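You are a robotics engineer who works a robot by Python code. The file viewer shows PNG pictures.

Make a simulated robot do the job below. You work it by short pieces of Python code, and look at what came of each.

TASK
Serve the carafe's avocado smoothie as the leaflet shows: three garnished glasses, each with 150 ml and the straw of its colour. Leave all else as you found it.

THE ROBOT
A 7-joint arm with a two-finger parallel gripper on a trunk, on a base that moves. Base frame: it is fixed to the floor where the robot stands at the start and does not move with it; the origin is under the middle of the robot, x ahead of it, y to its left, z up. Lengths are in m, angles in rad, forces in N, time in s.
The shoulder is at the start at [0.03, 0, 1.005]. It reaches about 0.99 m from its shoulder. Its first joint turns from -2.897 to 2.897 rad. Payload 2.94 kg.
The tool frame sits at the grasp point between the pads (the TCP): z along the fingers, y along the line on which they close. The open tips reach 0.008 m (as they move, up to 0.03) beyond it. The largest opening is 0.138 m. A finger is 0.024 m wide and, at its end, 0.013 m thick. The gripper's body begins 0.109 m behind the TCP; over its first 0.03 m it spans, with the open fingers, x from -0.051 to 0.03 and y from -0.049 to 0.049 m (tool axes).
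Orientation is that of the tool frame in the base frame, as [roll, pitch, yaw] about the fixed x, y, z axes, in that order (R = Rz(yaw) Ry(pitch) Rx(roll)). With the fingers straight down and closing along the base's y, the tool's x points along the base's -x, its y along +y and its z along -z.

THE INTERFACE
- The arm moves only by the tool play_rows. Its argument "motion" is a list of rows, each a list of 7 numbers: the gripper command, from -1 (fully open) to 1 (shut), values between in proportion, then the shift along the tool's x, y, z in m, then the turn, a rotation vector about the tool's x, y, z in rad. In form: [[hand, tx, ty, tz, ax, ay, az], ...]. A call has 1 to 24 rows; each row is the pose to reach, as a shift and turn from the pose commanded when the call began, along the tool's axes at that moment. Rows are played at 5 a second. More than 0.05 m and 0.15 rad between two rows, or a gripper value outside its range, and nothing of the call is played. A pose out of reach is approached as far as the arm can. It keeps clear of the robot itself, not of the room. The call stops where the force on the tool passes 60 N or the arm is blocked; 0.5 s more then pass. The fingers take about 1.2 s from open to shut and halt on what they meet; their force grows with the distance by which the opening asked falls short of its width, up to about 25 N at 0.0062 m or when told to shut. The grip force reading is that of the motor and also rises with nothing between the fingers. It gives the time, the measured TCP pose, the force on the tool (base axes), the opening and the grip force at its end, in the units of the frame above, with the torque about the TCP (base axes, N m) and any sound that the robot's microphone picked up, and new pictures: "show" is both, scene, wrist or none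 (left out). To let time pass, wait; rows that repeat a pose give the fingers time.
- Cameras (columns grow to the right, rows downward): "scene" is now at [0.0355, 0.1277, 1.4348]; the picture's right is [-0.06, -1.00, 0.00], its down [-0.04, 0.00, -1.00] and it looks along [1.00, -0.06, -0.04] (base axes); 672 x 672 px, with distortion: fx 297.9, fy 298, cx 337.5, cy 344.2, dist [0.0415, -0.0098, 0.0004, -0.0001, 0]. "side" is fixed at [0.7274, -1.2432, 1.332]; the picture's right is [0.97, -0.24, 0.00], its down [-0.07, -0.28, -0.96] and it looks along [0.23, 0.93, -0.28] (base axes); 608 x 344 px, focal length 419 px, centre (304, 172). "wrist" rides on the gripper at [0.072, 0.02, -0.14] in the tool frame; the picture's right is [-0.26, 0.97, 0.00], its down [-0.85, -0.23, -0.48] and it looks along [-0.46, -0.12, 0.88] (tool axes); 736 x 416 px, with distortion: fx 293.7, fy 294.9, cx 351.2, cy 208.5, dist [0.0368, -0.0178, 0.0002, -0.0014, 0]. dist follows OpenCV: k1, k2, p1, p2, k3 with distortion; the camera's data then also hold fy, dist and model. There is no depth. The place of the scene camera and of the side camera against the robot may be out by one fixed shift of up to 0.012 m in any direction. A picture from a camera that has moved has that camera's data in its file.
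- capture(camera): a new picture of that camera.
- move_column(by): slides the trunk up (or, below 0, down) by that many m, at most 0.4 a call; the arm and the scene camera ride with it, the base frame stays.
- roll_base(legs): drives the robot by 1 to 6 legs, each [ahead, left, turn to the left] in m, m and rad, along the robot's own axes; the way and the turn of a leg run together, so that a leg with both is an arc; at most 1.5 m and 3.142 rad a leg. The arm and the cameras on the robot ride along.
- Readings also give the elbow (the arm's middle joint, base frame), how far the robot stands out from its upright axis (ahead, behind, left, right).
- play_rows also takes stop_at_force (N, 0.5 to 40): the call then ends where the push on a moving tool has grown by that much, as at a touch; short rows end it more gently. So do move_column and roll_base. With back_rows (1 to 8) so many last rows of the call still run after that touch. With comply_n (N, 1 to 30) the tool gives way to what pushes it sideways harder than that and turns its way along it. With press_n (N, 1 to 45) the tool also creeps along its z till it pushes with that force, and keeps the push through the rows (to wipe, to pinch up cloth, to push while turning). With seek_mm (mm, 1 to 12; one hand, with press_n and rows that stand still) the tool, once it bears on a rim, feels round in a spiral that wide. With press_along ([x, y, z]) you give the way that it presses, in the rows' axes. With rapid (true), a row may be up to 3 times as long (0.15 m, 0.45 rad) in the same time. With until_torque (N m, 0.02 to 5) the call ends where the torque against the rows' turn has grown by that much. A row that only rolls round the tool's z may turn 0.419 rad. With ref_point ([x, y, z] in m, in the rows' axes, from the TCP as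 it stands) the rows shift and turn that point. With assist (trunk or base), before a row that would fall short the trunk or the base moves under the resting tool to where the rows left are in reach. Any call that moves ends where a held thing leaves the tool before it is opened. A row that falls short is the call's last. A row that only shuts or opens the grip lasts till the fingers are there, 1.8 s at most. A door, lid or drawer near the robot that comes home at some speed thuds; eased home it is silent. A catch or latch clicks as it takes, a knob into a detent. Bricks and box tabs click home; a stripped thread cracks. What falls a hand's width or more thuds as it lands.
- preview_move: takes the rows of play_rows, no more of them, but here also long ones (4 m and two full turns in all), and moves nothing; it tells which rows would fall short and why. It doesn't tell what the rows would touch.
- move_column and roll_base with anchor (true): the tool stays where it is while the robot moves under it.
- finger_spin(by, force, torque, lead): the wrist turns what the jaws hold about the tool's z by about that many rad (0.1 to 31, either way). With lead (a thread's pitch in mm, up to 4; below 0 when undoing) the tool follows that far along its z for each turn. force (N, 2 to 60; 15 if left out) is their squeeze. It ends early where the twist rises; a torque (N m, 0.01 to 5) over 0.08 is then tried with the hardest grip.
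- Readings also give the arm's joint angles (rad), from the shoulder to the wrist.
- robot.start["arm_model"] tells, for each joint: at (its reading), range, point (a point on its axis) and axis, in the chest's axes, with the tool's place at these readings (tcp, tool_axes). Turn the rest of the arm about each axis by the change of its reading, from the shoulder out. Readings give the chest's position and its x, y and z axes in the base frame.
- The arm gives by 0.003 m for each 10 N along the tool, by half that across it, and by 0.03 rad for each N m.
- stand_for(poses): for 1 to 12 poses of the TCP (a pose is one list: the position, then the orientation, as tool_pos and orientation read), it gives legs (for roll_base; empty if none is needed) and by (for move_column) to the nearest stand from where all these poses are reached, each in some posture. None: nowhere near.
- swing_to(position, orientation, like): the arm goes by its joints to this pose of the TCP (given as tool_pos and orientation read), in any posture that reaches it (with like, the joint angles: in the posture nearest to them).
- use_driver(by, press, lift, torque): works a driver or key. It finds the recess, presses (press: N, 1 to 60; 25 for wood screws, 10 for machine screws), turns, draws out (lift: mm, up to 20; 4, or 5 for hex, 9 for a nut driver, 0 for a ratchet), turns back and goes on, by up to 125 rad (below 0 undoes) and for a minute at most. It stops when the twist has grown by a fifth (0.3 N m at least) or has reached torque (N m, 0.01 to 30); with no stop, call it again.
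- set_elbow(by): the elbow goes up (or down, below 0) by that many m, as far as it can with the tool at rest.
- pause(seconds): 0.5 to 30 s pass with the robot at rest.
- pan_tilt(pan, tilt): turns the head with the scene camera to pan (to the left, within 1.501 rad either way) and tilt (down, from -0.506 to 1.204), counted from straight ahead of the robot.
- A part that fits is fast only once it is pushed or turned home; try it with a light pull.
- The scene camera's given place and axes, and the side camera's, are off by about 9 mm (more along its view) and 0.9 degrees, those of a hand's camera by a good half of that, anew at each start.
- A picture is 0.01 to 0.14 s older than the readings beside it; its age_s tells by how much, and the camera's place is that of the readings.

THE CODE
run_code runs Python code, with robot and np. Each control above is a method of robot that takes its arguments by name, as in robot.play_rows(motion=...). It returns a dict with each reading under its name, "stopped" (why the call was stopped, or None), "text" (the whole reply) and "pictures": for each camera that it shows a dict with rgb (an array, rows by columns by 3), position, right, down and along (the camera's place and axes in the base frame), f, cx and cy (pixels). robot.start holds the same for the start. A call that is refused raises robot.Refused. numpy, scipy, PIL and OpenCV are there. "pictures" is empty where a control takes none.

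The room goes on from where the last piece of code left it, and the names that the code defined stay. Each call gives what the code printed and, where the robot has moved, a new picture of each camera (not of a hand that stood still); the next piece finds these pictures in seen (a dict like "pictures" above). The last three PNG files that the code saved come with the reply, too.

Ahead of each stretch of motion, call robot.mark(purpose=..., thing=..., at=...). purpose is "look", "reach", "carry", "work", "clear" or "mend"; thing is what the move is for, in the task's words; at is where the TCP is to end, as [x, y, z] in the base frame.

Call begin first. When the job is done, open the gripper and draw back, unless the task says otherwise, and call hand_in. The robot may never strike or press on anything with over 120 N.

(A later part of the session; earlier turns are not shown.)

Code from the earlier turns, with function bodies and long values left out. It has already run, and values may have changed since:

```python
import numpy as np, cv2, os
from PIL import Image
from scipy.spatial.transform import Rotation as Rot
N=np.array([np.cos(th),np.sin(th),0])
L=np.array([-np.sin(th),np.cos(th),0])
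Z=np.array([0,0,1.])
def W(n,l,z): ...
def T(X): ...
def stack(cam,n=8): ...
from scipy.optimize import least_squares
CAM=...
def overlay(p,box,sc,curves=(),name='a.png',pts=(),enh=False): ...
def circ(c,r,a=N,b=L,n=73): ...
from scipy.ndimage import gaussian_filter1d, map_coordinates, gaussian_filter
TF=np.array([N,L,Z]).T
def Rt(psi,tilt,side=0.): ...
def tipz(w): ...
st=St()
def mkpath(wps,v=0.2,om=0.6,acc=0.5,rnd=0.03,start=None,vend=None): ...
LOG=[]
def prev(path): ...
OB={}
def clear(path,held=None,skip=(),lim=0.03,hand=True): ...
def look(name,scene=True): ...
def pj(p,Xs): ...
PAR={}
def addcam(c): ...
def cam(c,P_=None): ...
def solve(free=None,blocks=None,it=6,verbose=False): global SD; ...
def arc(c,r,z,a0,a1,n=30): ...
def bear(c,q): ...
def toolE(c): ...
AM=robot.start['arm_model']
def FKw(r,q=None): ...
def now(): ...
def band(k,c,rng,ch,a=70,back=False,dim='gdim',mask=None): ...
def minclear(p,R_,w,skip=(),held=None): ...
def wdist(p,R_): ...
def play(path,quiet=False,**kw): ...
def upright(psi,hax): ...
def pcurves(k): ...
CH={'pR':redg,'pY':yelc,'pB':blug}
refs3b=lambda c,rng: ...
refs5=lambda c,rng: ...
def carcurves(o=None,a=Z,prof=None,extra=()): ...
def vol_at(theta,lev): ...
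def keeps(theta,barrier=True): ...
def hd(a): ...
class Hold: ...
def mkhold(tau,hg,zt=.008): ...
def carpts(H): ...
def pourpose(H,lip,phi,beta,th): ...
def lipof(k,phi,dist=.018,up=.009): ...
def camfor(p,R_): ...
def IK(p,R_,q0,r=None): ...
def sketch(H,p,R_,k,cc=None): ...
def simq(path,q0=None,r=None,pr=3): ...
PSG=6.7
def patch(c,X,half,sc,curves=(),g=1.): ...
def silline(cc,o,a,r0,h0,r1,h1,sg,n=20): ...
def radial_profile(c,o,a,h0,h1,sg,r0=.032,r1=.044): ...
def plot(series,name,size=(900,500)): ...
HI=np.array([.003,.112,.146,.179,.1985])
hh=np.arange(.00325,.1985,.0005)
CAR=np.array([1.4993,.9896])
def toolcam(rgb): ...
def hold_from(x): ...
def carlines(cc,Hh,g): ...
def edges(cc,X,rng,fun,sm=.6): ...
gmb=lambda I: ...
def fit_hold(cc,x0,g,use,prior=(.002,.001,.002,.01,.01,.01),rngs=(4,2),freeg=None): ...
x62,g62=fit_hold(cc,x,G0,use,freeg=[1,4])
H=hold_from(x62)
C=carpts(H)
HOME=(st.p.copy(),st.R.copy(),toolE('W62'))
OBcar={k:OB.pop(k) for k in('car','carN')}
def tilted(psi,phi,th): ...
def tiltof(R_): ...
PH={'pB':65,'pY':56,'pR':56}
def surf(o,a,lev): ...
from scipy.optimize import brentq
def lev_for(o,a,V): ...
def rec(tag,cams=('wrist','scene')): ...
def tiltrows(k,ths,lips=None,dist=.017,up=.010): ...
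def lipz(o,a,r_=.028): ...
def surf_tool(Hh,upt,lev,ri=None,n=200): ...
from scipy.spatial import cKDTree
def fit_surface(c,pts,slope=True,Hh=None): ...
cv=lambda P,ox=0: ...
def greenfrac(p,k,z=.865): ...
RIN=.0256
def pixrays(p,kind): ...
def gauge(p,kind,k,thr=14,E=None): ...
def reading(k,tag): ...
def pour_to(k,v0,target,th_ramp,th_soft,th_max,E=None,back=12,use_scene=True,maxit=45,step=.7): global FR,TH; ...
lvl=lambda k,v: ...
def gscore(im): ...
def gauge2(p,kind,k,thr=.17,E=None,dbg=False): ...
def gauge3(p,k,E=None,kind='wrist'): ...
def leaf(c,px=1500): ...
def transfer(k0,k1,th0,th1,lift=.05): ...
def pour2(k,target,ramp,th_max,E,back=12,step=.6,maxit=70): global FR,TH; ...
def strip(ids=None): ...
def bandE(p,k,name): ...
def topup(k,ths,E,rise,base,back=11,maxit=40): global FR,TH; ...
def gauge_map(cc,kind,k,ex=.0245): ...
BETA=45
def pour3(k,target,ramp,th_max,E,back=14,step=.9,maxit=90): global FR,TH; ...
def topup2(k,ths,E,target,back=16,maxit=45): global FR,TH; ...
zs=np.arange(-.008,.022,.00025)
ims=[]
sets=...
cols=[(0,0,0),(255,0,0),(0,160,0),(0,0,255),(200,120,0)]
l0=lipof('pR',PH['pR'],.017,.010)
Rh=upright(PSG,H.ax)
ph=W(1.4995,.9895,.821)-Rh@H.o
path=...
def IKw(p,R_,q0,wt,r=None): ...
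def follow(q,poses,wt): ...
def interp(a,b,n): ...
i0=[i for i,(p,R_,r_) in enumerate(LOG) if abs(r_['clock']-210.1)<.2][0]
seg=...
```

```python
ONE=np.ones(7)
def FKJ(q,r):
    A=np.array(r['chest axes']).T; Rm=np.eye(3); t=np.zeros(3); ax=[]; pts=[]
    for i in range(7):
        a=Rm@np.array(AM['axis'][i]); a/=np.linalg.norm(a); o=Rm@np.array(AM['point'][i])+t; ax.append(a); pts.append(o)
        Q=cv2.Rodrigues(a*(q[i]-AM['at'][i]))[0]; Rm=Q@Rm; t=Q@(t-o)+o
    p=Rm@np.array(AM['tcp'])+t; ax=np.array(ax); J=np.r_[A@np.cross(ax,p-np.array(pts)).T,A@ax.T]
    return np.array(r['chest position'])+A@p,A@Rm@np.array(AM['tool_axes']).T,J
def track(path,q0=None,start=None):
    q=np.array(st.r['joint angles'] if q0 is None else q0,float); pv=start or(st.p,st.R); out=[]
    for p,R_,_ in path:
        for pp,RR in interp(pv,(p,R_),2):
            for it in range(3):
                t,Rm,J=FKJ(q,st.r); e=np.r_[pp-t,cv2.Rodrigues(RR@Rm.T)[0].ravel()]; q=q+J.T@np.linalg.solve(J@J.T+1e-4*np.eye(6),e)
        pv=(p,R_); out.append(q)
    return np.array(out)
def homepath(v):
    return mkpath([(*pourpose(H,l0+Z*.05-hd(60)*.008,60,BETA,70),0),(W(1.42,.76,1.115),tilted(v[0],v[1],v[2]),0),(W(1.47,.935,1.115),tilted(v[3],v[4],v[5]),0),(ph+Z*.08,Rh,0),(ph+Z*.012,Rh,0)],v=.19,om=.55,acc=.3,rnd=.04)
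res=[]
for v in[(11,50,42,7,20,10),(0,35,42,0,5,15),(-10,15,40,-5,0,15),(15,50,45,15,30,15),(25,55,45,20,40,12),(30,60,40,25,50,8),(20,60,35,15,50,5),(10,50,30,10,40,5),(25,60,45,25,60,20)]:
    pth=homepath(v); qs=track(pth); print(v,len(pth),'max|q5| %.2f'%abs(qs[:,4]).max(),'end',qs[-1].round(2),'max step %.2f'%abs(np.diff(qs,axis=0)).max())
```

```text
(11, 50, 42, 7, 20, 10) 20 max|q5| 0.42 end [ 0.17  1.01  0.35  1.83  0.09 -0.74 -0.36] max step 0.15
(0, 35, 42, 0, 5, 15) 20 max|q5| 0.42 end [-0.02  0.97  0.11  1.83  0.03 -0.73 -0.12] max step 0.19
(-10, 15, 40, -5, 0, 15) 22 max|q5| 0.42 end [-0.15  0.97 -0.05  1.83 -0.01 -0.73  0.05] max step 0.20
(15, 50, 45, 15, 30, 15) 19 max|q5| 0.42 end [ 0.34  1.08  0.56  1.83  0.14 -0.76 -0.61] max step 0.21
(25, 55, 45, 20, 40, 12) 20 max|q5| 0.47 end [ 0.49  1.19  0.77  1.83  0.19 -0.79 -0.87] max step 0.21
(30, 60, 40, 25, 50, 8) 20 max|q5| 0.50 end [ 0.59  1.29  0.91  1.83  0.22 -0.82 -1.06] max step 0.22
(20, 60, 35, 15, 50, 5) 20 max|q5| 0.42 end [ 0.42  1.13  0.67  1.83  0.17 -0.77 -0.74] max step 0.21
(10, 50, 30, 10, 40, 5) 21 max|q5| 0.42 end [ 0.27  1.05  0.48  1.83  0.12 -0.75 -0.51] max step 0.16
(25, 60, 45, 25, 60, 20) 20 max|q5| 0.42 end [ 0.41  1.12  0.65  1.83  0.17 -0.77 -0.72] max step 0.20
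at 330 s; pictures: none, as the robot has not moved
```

```python
path=homepath((-4,26,41,-2,3,15)); qs=track(path); print(qs[-1].round(2),abs(qs[:,4]).max())
clear([(p,R_,.079) for p,R_,_ in path],C,lim=.05); prev(path)
mc=[minclear(p,R_,.079,held=C,skip=('table',))[0] for p,R_,_ in path]; print(mc); assert min(mc)>11
robot.mark(purpose='carry',thing='carafe',at=list(ph))
r=play(path)
w_=stack('wrist',3); CAM['W76']=('wrist',w_); c='W76'; addcam(c); cc=toolcam(w_['rgb'])
x76,_=fit_hold(cc,x62,g62,['body1','body-1','sh1','sh-1','neck1','neck-1','floor','mouth']); print((x76-x62).round(4)); H2=hold_from(x76)
t_,R_=toolE(c); print('bottom',T(t_+R_@H2.o),'axis',((R_@H2.ax)@TF).round(4))
o=t_+R_@H2.o
overlay(cam(c),(200,0,520,416),2.4,[circ(o+Z*(.003+v*1e-6/(np.pi*.037**2)),.037,N,L) for v in(60,83)],'a.png',enh=True)
```

```text
[-0.07  0.97  0.05  1.83  0.01 -0.73 -0.05] 0.4235198797165507
clear: {'table': (np.float64(12.0), 20.0, [0.072, -0.038, 0.047]), 'kR': (np.float64(12.1), 0.0, [-0.104, 0.026, -0.037]), 'kY': (np.float64(13.3), 0.0, [-0.057, -0.01, 0.008]), 'aR': (np.float64(14.2), 0.0, [-0.109, 0.018, -0.027]), 'gRp': (np.float64(18.1), 0.0, [-0.109, 0.018, -0.027]), 'leaflet': (np.float64(37.4), 1.0, [0.075, 0.02, -0.152]), 'gYp': (np.float64(38.1), 0.0, [-0.045, -0.013, 0.022])} rows 21
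preview: every row is in reach
[np.float64(12.1), np.float64(19.6), np.float64(28.6), np.float64(33.4), np.float64(40.6), np.float64(46.5), np.float64(50.0), np.float64(51.9), np.float64(51.4), np.float64(48.8), np.float64(32.6), np.float64(33.4), np.float64(45.5), np.float64(63.5), np.float64(67.2), np.float64(71.8), np.float64(86.0), np.float64(78.8), np.float64(59.4), np.float64(51.3), np.float64(50.7)]
t 334.4 | tcp [1.4921 0.9908 0.9209] | F [-0.1, -0.2, -1.8] | M [0.02, 0.0, 0.01] | w 0.0792 23.9 | q [-0.07, 0.969, 0.056, 1.827, 0.019, -0.728, -0.063] | elbow [1.103  0.9325 1.3677] []
{'body1': (18, -0.04), 'body-1': (20, 0.98), 'sh1': (20, -0.12), 'sh-1': (20, -0.24), 'neck1': (20, -0.13), 'neck-1': (16, 0.46), 'floor': (25, 0.1), 'mouth': (24, 0.06)}
[-0.     -0.0001  0.0004  0.0015 -0.0067 -0.0028]
bottom [1.5009 0.9914 0.8328] axis [-0.0078  0.0041  1.    ]
at 335 s; pictures: scene, wrist, side, a.png
```

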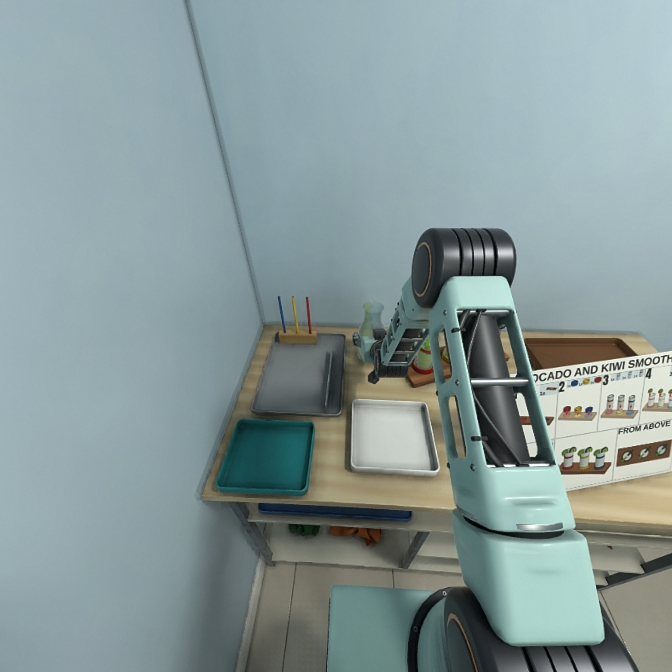

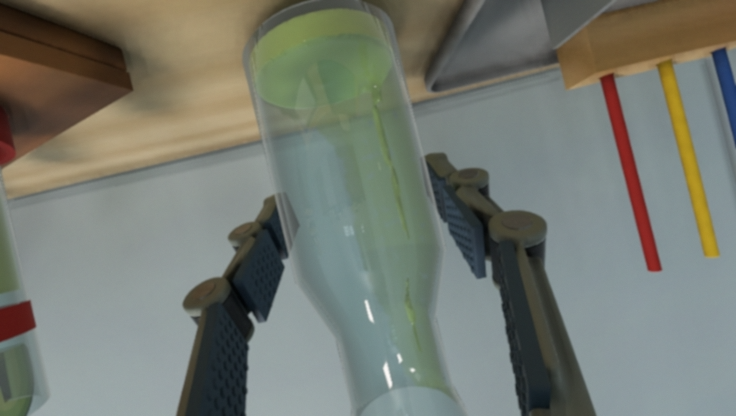

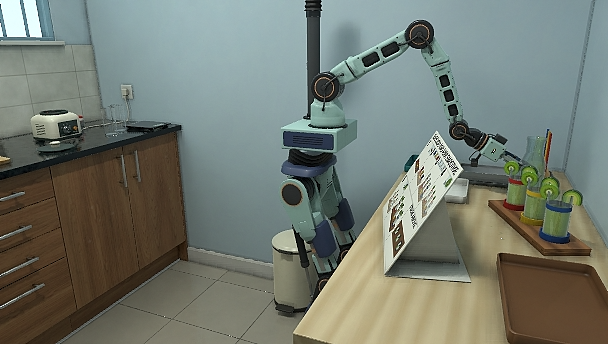

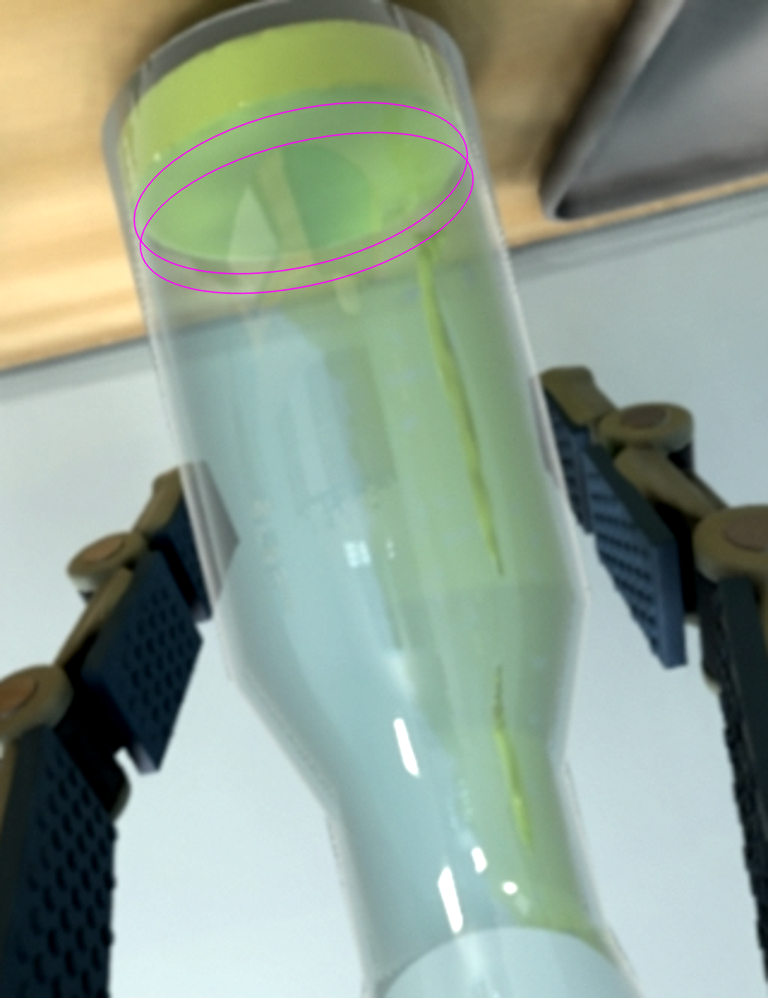

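```python
p0=st.p.copy(); r=play([(p0-Z*z+W(-.0005,-.001,0),st.R,0) for z in(.003,.006,.009,.012,.015,.018)],stop_at_force=3.5)
t_,R_=now(); print('bottom',T(t_+R_@H2.o)); assert abs((t_+R_@H2.o)[2]-.821)<.004
robot.mark(purpose='clear',thing='carafe',at=list(st.p-st.R[:,2]*.07))
r=play([(st.p,st.R,.085),(st.p,st.R,.085),(st.p,st.R,.095),(st.p,st.R,.105)],quiet=True); print(r['width'],r['contact_force'])
OB.update(OBcar)
r=play(mkpath([(st.p-st.R[:,2]*.07,st.R,.105)],v=.12,acc=.35))
w_=stack('wrist',4); CAM['W77']=('wrist',w_); c='W77'; addcam(c); s_=stack('scene',2); CAM['S77']=('scene',s_); addcam('S77')
o=W(*CAR,.821); overlay(cam(c),(250,0,450,360),2.8,carcurves(o)+[circ(o+Z*(.003+v*1e-6/(np.pi*.037**2)),.037,N,L) for v in(60,83)],'a.png',enh=True)
```

```text
!! stopped in row 6: the force on the tool changed by as much as was asked; the commanded pose now lies on the row's line, as far along as the tool got
t 337.2 | tcp [1.4912 0.9899 0.9098] | F [0.4, -0.7, -0.1] | M [-0.05, -0.07, 0.03] | w 0.0792 24.5 | q [-0.066, 0.997, 0.056, 1.819, 0.01, -0.749, -0.059] | elbow [1.1083 0.9319 1.357 ] []
bottom [1.5    0.9884 0.8215]
t 338.8 | tcp [1.4912 0.9899 0.9097] | F [-0.6, 0.1, -0.3] | M [0.01, 0.0, -0.01] | w 0.105 0.0 | q [-0.066, 0.997, 0.056, 1.819, 0.01, -0.75, -0.058] | elbow [1.1083 0.9319 1.357 ] ['mean force: [-0.04, -0.08, -0.03]']
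0.105 [-0.6, 0.1, -0.3]
t 340.0 | tcp [1.4294 0.9812 0.9436] | F [0.4, 0.1, 0.0] | M [0.02, 0.01, -0.02] | w 0.105 0.2 | q [-0.061, 0.845, 0.059, 2.072, 0.012, -0.85, -0.054] | elbow [1.0816 0.9265 1.4073] []
at 340 s; pictures: scene, wrist, side, a.png
```

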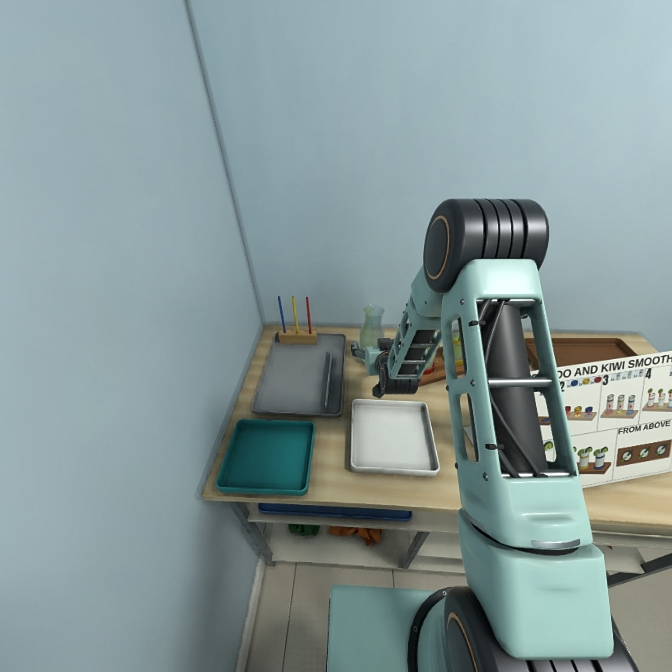

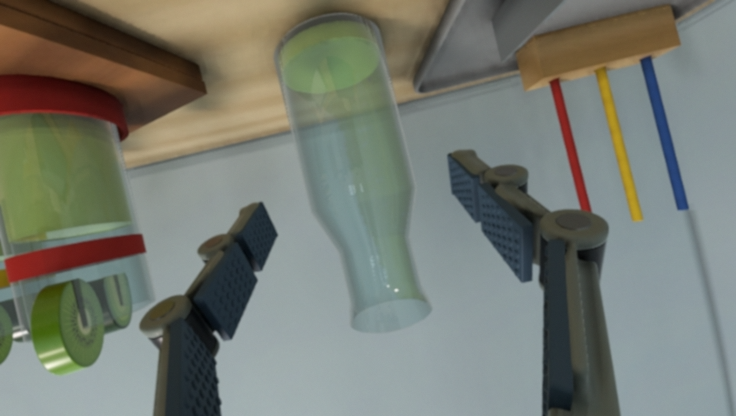

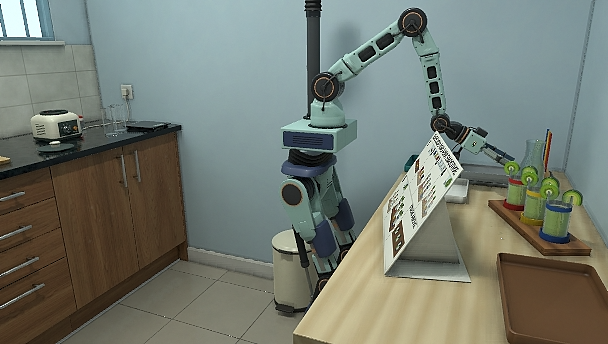

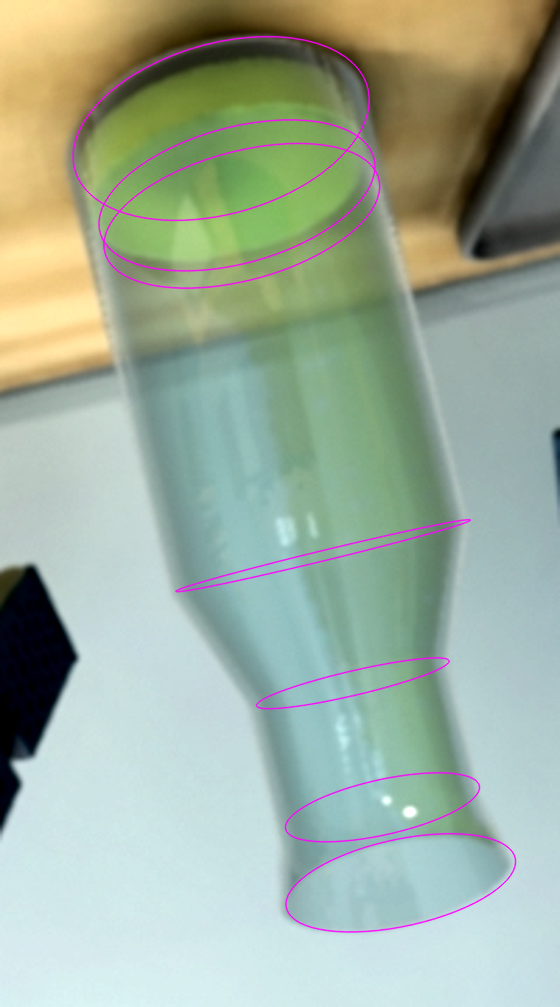

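```python
RI=np.array([.0368,.0368,.0233,.0233,.028]); rr_=np.interp(hh,HI,RI)
def colfun(I): return I[...,1]*1.0-I[...,2]*.8+0*I[...,0]
def auto_surface(c,V0,Hh=None,slope=False):
    Hh=Hh or H; cc=toolcam(CAM[c][1]['rgb']); t_,R_=toolE(c); up=R_.T@Z; th=np.degrees(np.arccos(Hh.ax@up)); lev=brentq(lambda l_:vol_at(th,l_)[0]-V0,-.05,.2)
    for rng in(7,3):
        A,B,ok=surf_tool(Hh,up,lev); i=np.where(ok)[0]; i=i[4:-2:3]; obs=[]
        for j,X in enumerate((A,B)):
            e,nr,g=edges(cc,X[i],rng,colfun,.8); obs.append((e,nr,g))
        def f(v):
            A,B,_=surf_tool(Hh,up,v[0]); U=[pj(cc,X[_]) for X in(A,B)]; out=[]
            for (e,nr,g),u in zip(obs,U):
                d,j=cKDTree(u).query(e[g]); out.append(((u[j]-e[g])*nr[g]).sum(1))
            return np.concatenate(out)
        ls=lev+np.arange(-.003,.003,.00005); cost=[np.minimum(abs(f([l_])),2).mean() for l_ in ls]; lev=ls[int(np.argmin(cost))]
    A,B,ok=surf_tool(Hh,up,lev); print(c,'th %.1f V %.1f cost %.2f'%(th,vol_at(th,lev)[0],min(cost)))
    return overlay(cc,(235,0,465,400),1.6,[A[ok],B[ok]],None,enh=True)
print('V0',vol_at(0,.1322)[0])
ims=[auto_surface(c_,v) for c_,v in(('W63',530),('W67',450),('W68',358),('W70',218),('W72',203))]
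Image.fromarray(np.hstack(ims)).save('a.png')
print([(round(r_['clock']),r_['width']) for p,R_,r_ in LOG if .05<r_['width']<.062 and r_['gripper_force']>5][:8])
c='W77'
for rng in(4,2): band('pR',c,rng,CH['pR'],a=60,dim='pdim'); solve(['E_'+c])
print(PAR['E_'+c]*1000)
cc=cam(c); o=W(*PAR['pR'],0); cur=[silline(cc,o,Z,r_,.86,r_,.92,sg) for r_ in(.0256,.0286) for sg in(1,-1)]+[lvl('pR',148)]+pcurves('pR')
Image.fromarray(np.hstack([overlay(cc,(0,70,170,330),4,[],None,enh=True),overlay(cc,(0,70,170,330),4,cur,None,enh=True)])).save('b.png')
```

```text
V0 531.7855680892816
W63 th 49.9 V 531.5 cost 0.72
W67 th 61.4 V 450.3 cost 1.11
W68 th 66.1 V 349.8 cost 0.86
W70 th 72.5 V 231.3 cost 0.68
W72 th 74.9 V 215.4 cost 0.72
[(69, 0.0572), (72, 0.0572), (74, 0.0572), (76, 0.0572), (82, 0.0572), (86, 0.0572), (87, 0.0572), (89, 0.0572)]
[-0.40648725  0.96076704  0.21797129 -0.83782539 -0.05227931 -0.08293185]
at 340 s; pictures: a.png, b.png
```

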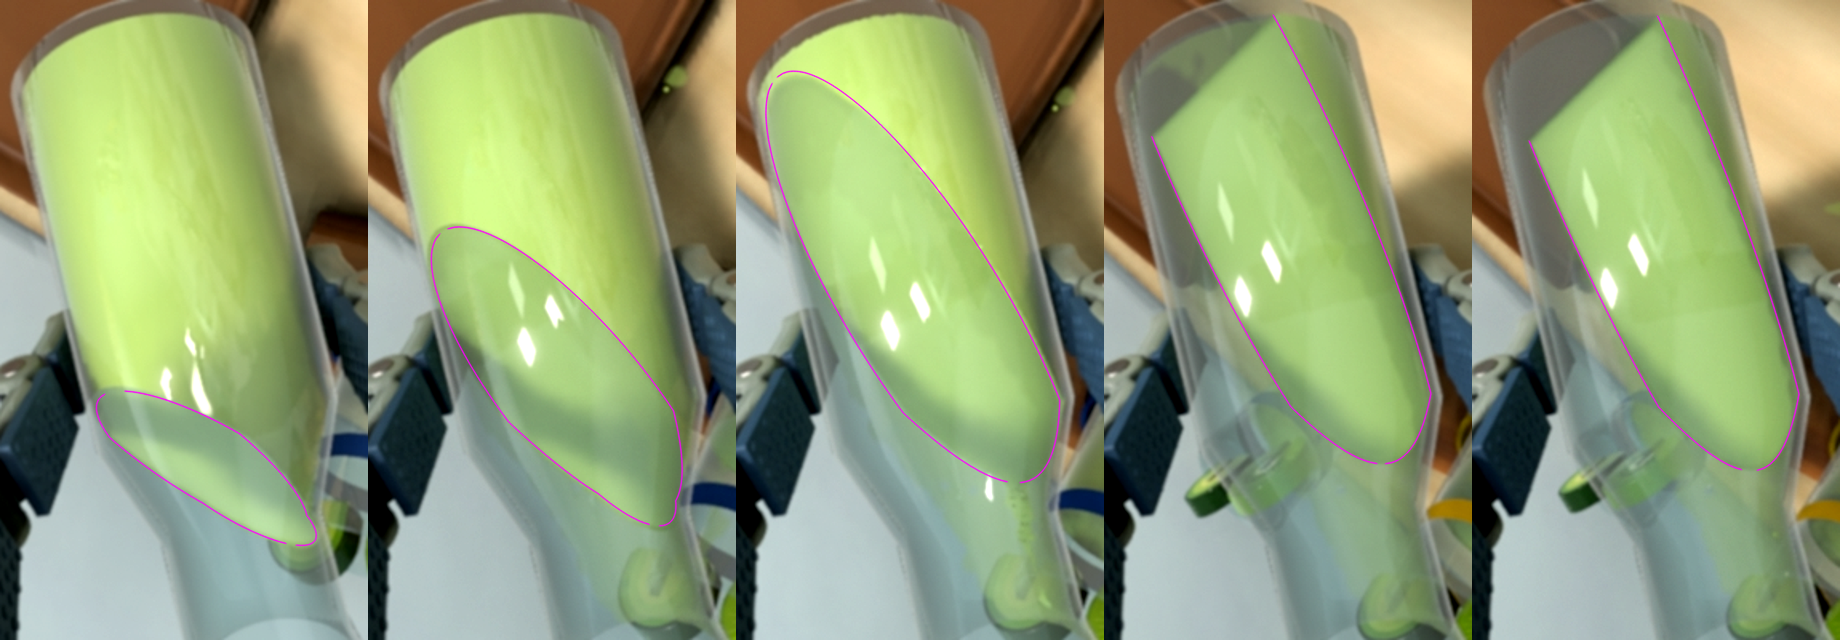

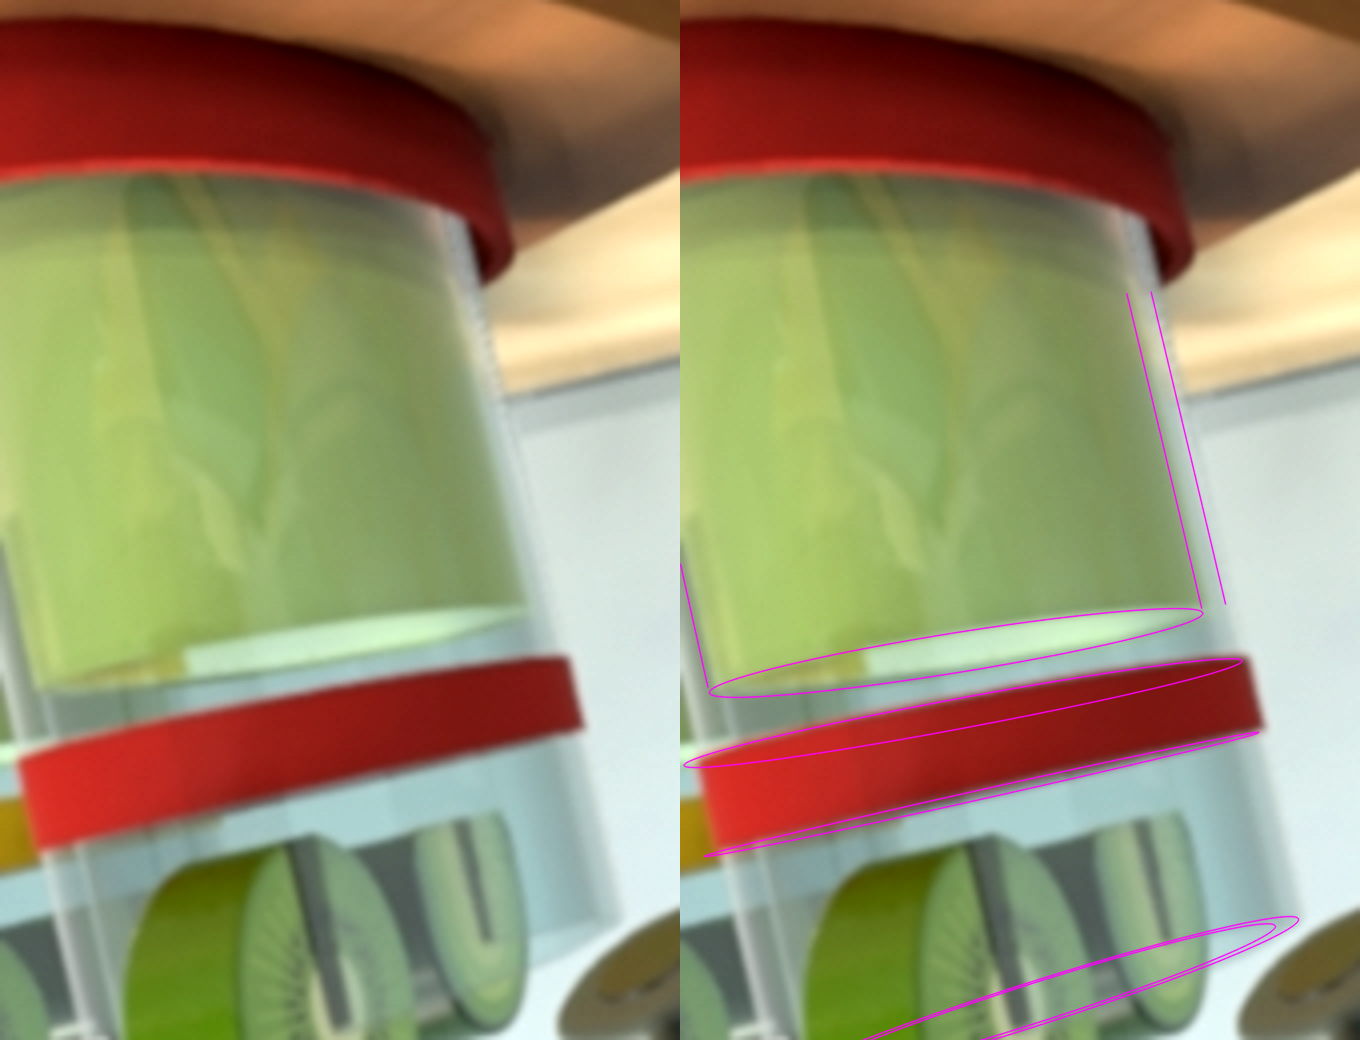

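```python
import inspect
print(st.p, T(st.p), st.w)
print(PAR)
print({k:(type(v).__name__) for k,v in OB.items()})
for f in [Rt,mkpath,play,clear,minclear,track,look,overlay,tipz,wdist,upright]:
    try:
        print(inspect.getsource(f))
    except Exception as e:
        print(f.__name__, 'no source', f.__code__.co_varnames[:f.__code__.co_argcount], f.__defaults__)
print([k for k in CAM.keys()])
```

```text
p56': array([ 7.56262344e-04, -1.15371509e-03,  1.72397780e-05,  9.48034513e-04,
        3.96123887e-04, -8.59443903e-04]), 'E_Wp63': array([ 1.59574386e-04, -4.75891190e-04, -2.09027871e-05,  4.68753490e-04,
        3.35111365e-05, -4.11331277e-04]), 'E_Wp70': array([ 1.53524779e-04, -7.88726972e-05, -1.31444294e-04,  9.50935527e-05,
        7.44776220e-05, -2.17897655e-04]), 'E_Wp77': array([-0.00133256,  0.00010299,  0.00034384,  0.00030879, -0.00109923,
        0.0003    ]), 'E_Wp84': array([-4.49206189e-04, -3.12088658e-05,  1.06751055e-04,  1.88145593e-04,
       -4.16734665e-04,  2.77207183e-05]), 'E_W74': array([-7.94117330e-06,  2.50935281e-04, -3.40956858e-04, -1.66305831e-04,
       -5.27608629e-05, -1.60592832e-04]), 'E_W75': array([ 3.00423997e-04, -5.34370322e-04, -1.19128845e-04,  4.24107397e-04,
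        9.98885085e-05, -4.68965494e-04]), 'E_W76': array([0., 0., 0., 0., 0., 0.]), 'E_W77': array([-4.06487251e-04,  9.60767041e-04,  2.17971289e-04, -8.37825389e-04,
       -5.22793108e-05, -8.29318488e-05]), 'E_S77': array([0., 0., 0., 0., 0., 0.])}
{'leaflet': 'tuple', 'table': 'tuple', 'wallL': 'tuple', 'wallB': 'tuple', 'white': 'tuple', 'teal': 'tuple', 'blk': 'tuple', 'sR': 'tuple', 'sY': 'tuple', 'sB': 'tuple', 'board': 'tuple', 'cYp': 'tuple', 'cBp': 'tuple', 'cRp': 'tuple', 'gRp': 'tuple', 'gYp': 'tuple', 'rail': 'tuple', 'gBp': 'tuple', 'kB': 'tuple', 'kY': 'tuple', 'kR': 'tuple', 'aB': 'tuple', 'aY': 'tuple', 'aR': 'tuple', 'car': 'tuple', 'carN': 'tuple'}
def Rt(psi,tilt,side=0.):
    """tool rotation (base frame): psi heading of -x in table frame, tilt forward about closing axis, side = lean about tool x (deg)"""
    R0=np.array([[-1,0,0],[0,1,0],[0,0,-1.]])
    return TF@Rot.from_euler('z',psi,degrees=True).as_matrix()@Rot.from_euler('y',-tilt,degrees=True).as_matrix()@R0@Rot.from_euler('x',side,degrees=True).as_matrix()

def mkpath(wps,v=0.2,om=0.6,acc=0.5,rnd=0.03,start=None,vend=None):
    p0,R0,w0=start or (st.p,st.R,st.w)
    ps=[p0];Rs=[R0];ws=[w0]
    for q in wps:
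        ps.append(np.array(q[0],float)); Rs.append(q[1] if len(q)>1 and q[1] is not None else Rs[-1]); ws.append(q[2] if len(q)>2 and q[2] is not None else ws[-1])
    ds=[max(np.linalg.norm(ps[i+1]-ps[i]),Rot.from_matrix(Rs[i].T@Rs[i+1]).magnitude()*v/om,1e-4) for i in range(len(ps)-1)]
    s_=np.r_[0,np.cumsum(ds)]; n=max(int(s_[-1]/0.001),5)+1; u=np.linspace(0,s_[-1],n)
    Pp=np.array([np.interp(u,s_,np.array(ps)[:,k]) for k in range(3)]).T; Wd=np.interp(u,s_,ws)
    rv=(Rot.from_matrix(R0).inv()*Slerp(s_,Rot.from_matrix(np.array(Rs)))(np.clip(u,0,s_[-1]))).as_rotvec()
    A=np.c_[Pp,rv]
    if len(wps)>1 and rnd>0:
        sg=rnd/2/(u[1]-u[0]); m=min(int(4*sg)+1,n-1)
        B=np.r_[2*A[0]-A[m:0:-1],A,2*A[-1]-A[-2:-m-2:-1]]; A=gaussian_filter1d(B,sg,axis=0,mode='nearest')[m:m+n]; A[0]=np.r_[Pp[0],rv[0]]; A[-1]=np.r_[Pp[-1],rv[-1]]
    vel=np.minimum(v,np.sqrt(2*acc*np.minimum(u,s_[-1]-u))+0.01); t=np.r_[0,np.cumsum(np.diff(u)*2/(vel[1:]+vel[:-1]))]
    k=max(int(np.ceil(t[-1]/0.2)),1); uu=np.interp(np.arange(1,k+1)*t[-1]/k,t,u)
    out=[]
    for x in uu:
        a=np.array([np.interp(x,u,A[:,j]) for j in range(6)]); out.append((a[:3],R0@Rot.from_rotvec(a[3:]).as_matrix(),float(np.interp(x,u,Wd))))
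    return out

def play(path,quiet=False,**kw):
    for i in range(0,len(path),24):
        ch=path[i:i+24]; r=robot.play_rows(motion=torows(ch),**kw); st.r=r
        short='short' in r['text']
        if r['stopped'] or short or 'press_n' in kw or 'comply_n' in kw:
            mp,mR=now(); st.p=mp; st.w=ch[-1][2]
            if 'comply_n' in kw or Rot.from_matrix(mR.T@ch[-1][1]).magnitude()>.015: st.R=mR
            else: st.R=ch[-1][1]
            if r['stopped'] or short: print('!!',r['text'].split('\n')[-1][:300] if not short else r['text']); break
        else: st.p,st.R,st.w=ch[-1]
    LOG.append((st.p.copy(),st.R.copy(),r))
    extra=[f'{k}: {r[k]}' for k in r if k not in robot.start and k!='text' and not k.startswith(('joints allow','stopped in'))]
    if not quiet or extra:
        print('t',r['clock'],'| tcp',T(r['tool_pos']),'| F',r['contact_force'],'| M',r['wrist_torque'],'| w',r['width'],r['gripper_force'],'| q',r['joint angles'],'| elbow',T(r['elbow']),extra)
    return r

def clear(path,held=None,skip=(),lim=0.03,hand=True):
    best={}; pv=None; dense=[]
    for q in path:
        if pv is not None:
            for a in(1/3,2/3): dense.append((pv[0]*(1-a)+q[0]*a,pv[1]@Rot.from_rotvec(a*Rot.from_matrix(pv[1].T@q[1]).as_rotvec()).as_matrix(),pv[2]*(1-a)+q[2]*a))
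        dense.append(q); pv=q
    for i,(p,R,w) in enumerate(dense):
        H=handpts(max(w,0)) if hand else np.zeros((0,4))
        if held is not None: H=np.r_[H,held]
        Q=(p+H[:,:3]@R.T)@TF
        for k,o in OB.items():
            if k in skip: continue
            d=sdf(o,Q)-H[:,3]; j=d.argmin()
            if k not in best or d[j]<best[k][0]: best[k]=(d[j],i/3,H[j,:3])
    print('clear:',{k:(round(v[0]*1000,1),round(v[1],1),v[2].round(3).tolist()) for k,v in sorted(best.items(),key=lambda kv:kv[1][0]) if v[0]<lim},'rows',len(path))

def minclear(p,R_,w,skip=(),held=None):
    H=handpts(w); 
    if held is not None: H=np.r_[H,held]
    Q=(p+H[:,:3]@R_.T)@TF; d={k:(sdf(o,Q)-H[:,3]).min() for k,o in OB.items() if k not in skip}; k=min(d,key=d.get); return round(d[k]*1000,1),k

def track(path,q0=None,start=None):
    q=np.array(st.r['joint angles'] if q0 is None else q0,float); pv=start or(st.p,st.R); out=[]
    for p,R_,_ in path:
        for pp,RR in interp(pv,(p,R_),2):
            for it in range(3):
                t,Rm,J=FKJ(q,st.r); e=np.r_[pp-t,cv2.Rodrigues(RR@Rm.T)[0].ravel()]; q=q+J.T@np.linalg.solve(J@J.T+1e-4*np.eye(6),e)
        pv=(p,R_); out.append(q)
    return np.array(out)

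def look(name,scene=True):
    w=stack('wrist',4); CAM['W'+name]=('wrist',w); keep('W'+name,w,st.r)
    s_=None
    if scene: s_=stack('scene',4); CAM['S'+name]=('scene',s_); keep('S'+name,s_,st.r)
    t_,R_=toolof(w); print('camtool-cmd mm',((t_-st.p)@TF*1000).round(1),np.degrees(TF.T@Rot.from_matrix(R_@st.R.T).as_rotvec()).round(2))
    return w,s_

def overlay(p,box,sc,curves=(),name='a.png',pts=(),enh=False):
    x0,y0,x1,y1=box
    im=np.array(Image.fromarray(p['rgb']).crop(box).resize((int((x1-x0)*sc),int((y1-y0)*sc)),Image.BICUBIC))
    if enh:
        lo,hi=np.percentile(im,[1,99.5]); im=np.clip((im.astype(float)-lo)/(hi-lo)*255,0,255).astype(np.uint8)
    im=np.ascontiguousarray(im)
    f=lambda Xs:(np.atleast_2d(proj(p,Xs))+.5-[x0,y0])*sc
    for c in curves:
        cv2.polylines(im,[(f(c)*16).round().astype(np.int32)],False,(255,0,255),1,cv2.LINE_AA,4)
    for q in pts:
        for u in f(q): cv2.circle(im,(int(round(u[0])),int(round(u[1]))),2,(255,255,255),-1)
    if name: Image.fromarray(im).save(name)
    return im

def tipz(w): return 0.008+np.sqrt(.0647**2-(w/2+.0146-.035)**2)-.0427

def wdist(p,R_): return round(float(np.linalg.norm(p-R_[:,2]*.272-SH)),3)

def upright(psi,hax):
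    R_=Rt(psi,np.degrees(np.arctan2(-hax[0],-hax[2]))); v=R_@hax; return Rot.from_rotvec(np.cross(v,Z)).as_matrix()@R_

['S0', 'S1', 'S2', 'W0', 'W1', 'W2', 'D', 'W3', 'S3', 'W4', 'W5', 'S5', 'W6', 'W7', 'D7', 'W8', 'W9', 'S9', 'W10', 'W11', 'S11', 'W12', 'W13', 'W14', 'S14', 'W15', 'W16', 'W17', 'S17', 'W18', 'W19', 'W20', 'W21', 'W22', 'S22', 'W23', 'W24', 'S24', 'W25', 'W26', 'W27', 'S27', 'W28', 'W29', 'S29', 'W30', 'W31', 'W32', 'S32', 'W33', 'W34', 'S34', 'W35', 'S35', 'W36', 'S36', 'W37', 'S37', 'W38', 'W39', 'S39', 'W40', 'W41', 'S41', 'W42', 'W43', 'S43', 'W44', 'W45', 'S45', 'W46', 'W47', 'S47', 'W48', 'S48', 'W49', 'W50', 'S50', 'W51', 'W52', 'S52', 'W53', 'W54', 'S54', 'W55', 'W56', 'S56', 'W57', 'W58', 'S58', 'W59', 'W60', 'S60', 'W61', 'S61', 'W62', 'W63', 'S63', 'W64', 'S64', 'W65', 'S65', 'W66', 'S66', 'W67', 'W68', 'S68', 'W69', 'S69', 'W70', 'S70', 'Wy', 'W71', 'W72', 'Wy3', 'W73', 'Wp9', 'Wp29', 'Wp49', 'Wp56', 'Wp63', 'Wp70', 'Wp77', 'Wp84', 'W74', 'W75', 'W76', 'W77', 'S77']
at 340 s; pictures: none, as the robot has not moved
```

```python
print(st.p, T(st.p), st.w)
print({k:v for k,v in PAR.items() if not k.startswith('E_')})
for k in ['sR','sY','sB','blk','car','carN','gRp','aR','kR','white','teal','board','rail']: print(k,OB[k])
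Image.fromarray(cam('S77')['rgb']).resize((1344,1344),Image.BICUBIC).save('a.png')
Image.fromarray(cam('W77')['rgb']).resize((1472,832),Image.BICUBIC).save('b.png')
d=robot.capture(camera='side')
print(d.keys())
Image.fromarray(d['pictures']['side']['rgb']).resize((1216,688),Image.BICUBIC).save('c.png')
```

```text
[ 1.73360676 -0.05646931  0.94260307] [1.4306 0.9808 0.9426] 0.105
{'C_scene': array([-0.00880432, -0.0024028 , -0.0002005 , -0.0010615 , -0.00173772,
        0.00706175]), 'C_side': array([-0.00043697, -0.00109606,  0.00181707, -0.00532754, -0.00583258,
        0.00968233]), 'C_wrist': array([-0.00294746, -0.00496082,  0.00961499, -0.00352448, -0.00300879,
        0.00348772]), 'leafTL': array([1.20342546, 0.73460335, 1.08450244]), 'leafTR': array([1.29839752, 0.32778058, 1.08508084]), 'leafBL': array([1.05832188, 0.70077456, 0.82416195]), 'leafBR': array([1.15384075, 0.29253942, 0.82149226]), 'bFL': array([1.37117234, 0.85861092, 0.8391369 ]), 'bBL': array([1.47834015, 0.90167308, 0.83994887]), 'bFR': array([1.50245355, 0.53619145, 0.83982302]), 'bBR': array([1.60916272, 0.5785617 , 0.83910246]), 'sR': array([1.56776435, 1.19687266, 1.01188976]), 'sY': array([1.56805547, 1.24168385, 1.01208595]), 'sB': array([1.56809514, 1.28698632, 1.01147372]), 'carT': array([1.49793889, 0.98921342, 1.02046496]), 'gBt': array([1.57246635, 1.13744785, 0.95105488]), 'gRt': array([1.42296173, 1.19139267, 0.95226127]), 'gYt': array([1.49451285, 1.19328452, 0.95323372]), 'tFR': array([1.03610908, 0.0358141 , 0.82323161]), 'fing': array([ 0.01228887,  0.08409625, -0.06933138,  0.0832103 , -0.02902598,
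        0.01130037,  0.00745489,  0.06979819, -0.06677607]), 'sBb': array([1.56814276, 1.28667658, 0.86275922]), 'wc': array([1.65147789, 1.39083408, 0.81978184]), 'cY': array([1.30229091, 1.21829728]), 'cB': array([1.39630537, 1.26708687]), 'cR': array([1.50974189, 1.28379923]), 'cdim': array([0.03447058, 0.82500891, 0.84901809]), 'brd': array([1.49109997, 0.71830801, 0.38306423, 0.11182174]), 'hdim': array([0.03550575, 0.840096  , 0.828     ]), 'cY4': array([1.30270164, 1.21680509]), 'hY': array([1.63190474e-03, 2.06263276e-04, 1.74347280e-02, 1.88068190e-02,
       3.12138835e-01]), 'hY7': array([ 1.51436066e-03, -1.05446296e-04,  1.68685394e-02,  1.59013440e-02,
        3.22108739e-01]), 'hY8': array([ 7.74145341e-04, -1.87145469e-04,  1.54580953e-02,  1.48126264e-02,
        3.22605888e-01]), 'gR': array([1.42366122, 1.19139116]), 'gY': array([1.49642818, 1.19523093]), 'gB': array([1.56900396, 1.13671079]), 'gdim': array([0.029061  , 0.91134358, 0.92288839, 0.949     ]), 'cB10': array([1.39557489, 1.26623437]), 'hB': array([ 1.07147659e-03, -7.40475331e-05,  1.82759595e-02, -6.92276539e-04,
        4.39252782e-01]), 'cYp': array([1.49281901, 0.71749663]), 'cpd': array([0.85752453]), 'hB12': array([ 1.32918013e-03, -2.62874906e-04,  1.82142255e-02, -1.10232409e-03,
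        3.74180894e-01]), 'trim': array([1.2585, 1.329 , 0.833 , 0.    ]), 'hR16': array([-0.00077489, -0.0318821 ,  0.01578219, -0.03234611,  0.41314709]), 'hR17': array([-0.00131418, -0.03065261,  0.01588484,  0.02158722,  0.4605555 ]), 'cBp': array([1.53180116, 0.61467084]), 'cin': array([0.03115713]), 'cRp': array([1.45048814, 0.82215086]), 'gRW23': array([1.42369435, 1.19102383]), 'cR25': array([1.44982929, 0.82275041]), 'gYW28': array([1.49587979, 1.19593311]), 'gBW33': array([1.56962056, 1.13845259]), 'hg34': array([-1.69258835e-02, -1.62157014e-06, -1.62909040e-02,  3.95146350e-05,
        5.26195325e-01]), 'hg35': array([-1.85386067e-02,  2.08497127e-04, -1.57389208e-02,  2.34319029e-03,
        5.63133528e-01]), 'cB35': array([1.53133282, 0.61538033]), 'hg36': array([-1.85002068e-02,  3.20267738e-04, -1.59129293e-02,  3.85620479e-03,
        5.65791277e-01]), 'rail': array([ 1.1199,  0.8558, -0.011 ,  1.273 ]), 's0': array([1.28701651, 1.12014783, 0.85384451]), 's1': array([1.327     , 1.12010021, 0.85047096]), 's2': array([1.36689027, 1.11926618, 0.85379411]), 's3': array([1.407     , 1.11917422, 0.85181061]), 's4': array([1.44679849, 1.11834094, 0.8539808 ]), 's5': array([1.487     , 1.1169702 , 0.84929113]), 'kd': array([0.02178654, 0.00986976]), 'ad': array([0.02140742, 0.01209559]), 'pR': array([1.45003601, 0.82143202]), 'pY': array([1.49222319, 0.71857435]), 'pB': array([1.53035551, 0.61591139]), 'pdim': array([0.02890536, 0.92437381, 0.93592099, 0.96577129]), 'rim': array([0.02861691, 0.0256273 ]), 'av': array([0.0215, 0.032 , 0.012 ]), 'a1': array([1.327  , 1.11946, 0.839  ]), 'a3': array([1.407  , 1.11858, 0.839  ]), 'a5': array([1.487 , 1.1177, 0.839 ])}
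sR ('c', np.float64(1.567603573092415), np.float64(1.1964916486787265), 0.0035, 0.821, 1.012)
sY ('c', np.float64(1.5683053813623302), np.float64(1.2411901223463728), 0.0035, 0.821, 1.012)
sB ('c', np.float64(1.5685195685929971), np.float64(1.286456888865334), 0.0035, 0.821, 1.012)
blk ('b', 1.568, 1.244, 0.015000000000000013, 0.06600000000000006, 0.825, 0.864, 0)
car ('c', 1.4995, 0.989, 0.04, 0.821, 0.96)
carN ('c', 1.4995, 0.989, 0.031, 0.821, 1.02)
gRp ('c', np.float64(1.4501151832716845), np.float64(0.8211044554547319), 0.0288, 0.821, 0.9659)
aR ('b', np.float64(1.474960889022191), np.float64(0.8107943301567407), np.float64(0.02200000000000002), np.float64(0.005499999999999949), 0.9419, 0.9829, np.float64(-23.112316681005947))
kR ('b', np.float64(1.4251111362141733), np.float64(0.8320697184018361), np.float64(0.02200000000000002), np.float64(0.005499999999999949), 0.9419, 0.9859, np.float64(-23.112316681005947))
white ('b', 1.1975, 0.9425, 0.10250000000000004, 0.10750000000000004, 0.825, 0.853, 0)
teal ('b', 1.1325, 1.245, 0.09250000000000003, 0.1050000000000001, 0.825, 0.853, 0)
board ('b', 1.4925, 0.718, 0.058499999999999996, 0.17399999999999993, 0.821, 0.8374, 22.1)
rail ('b', 1.3904999999999998, 1.1188500000000001, 0.11750000000000005, 0.0023499999999999632, 0.821, 0.8558, 0)
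dict_keys(['stopped', 'text', 'taken', 'pictures'])
at 340 s; pictures: a.png, b.png, c.png
```

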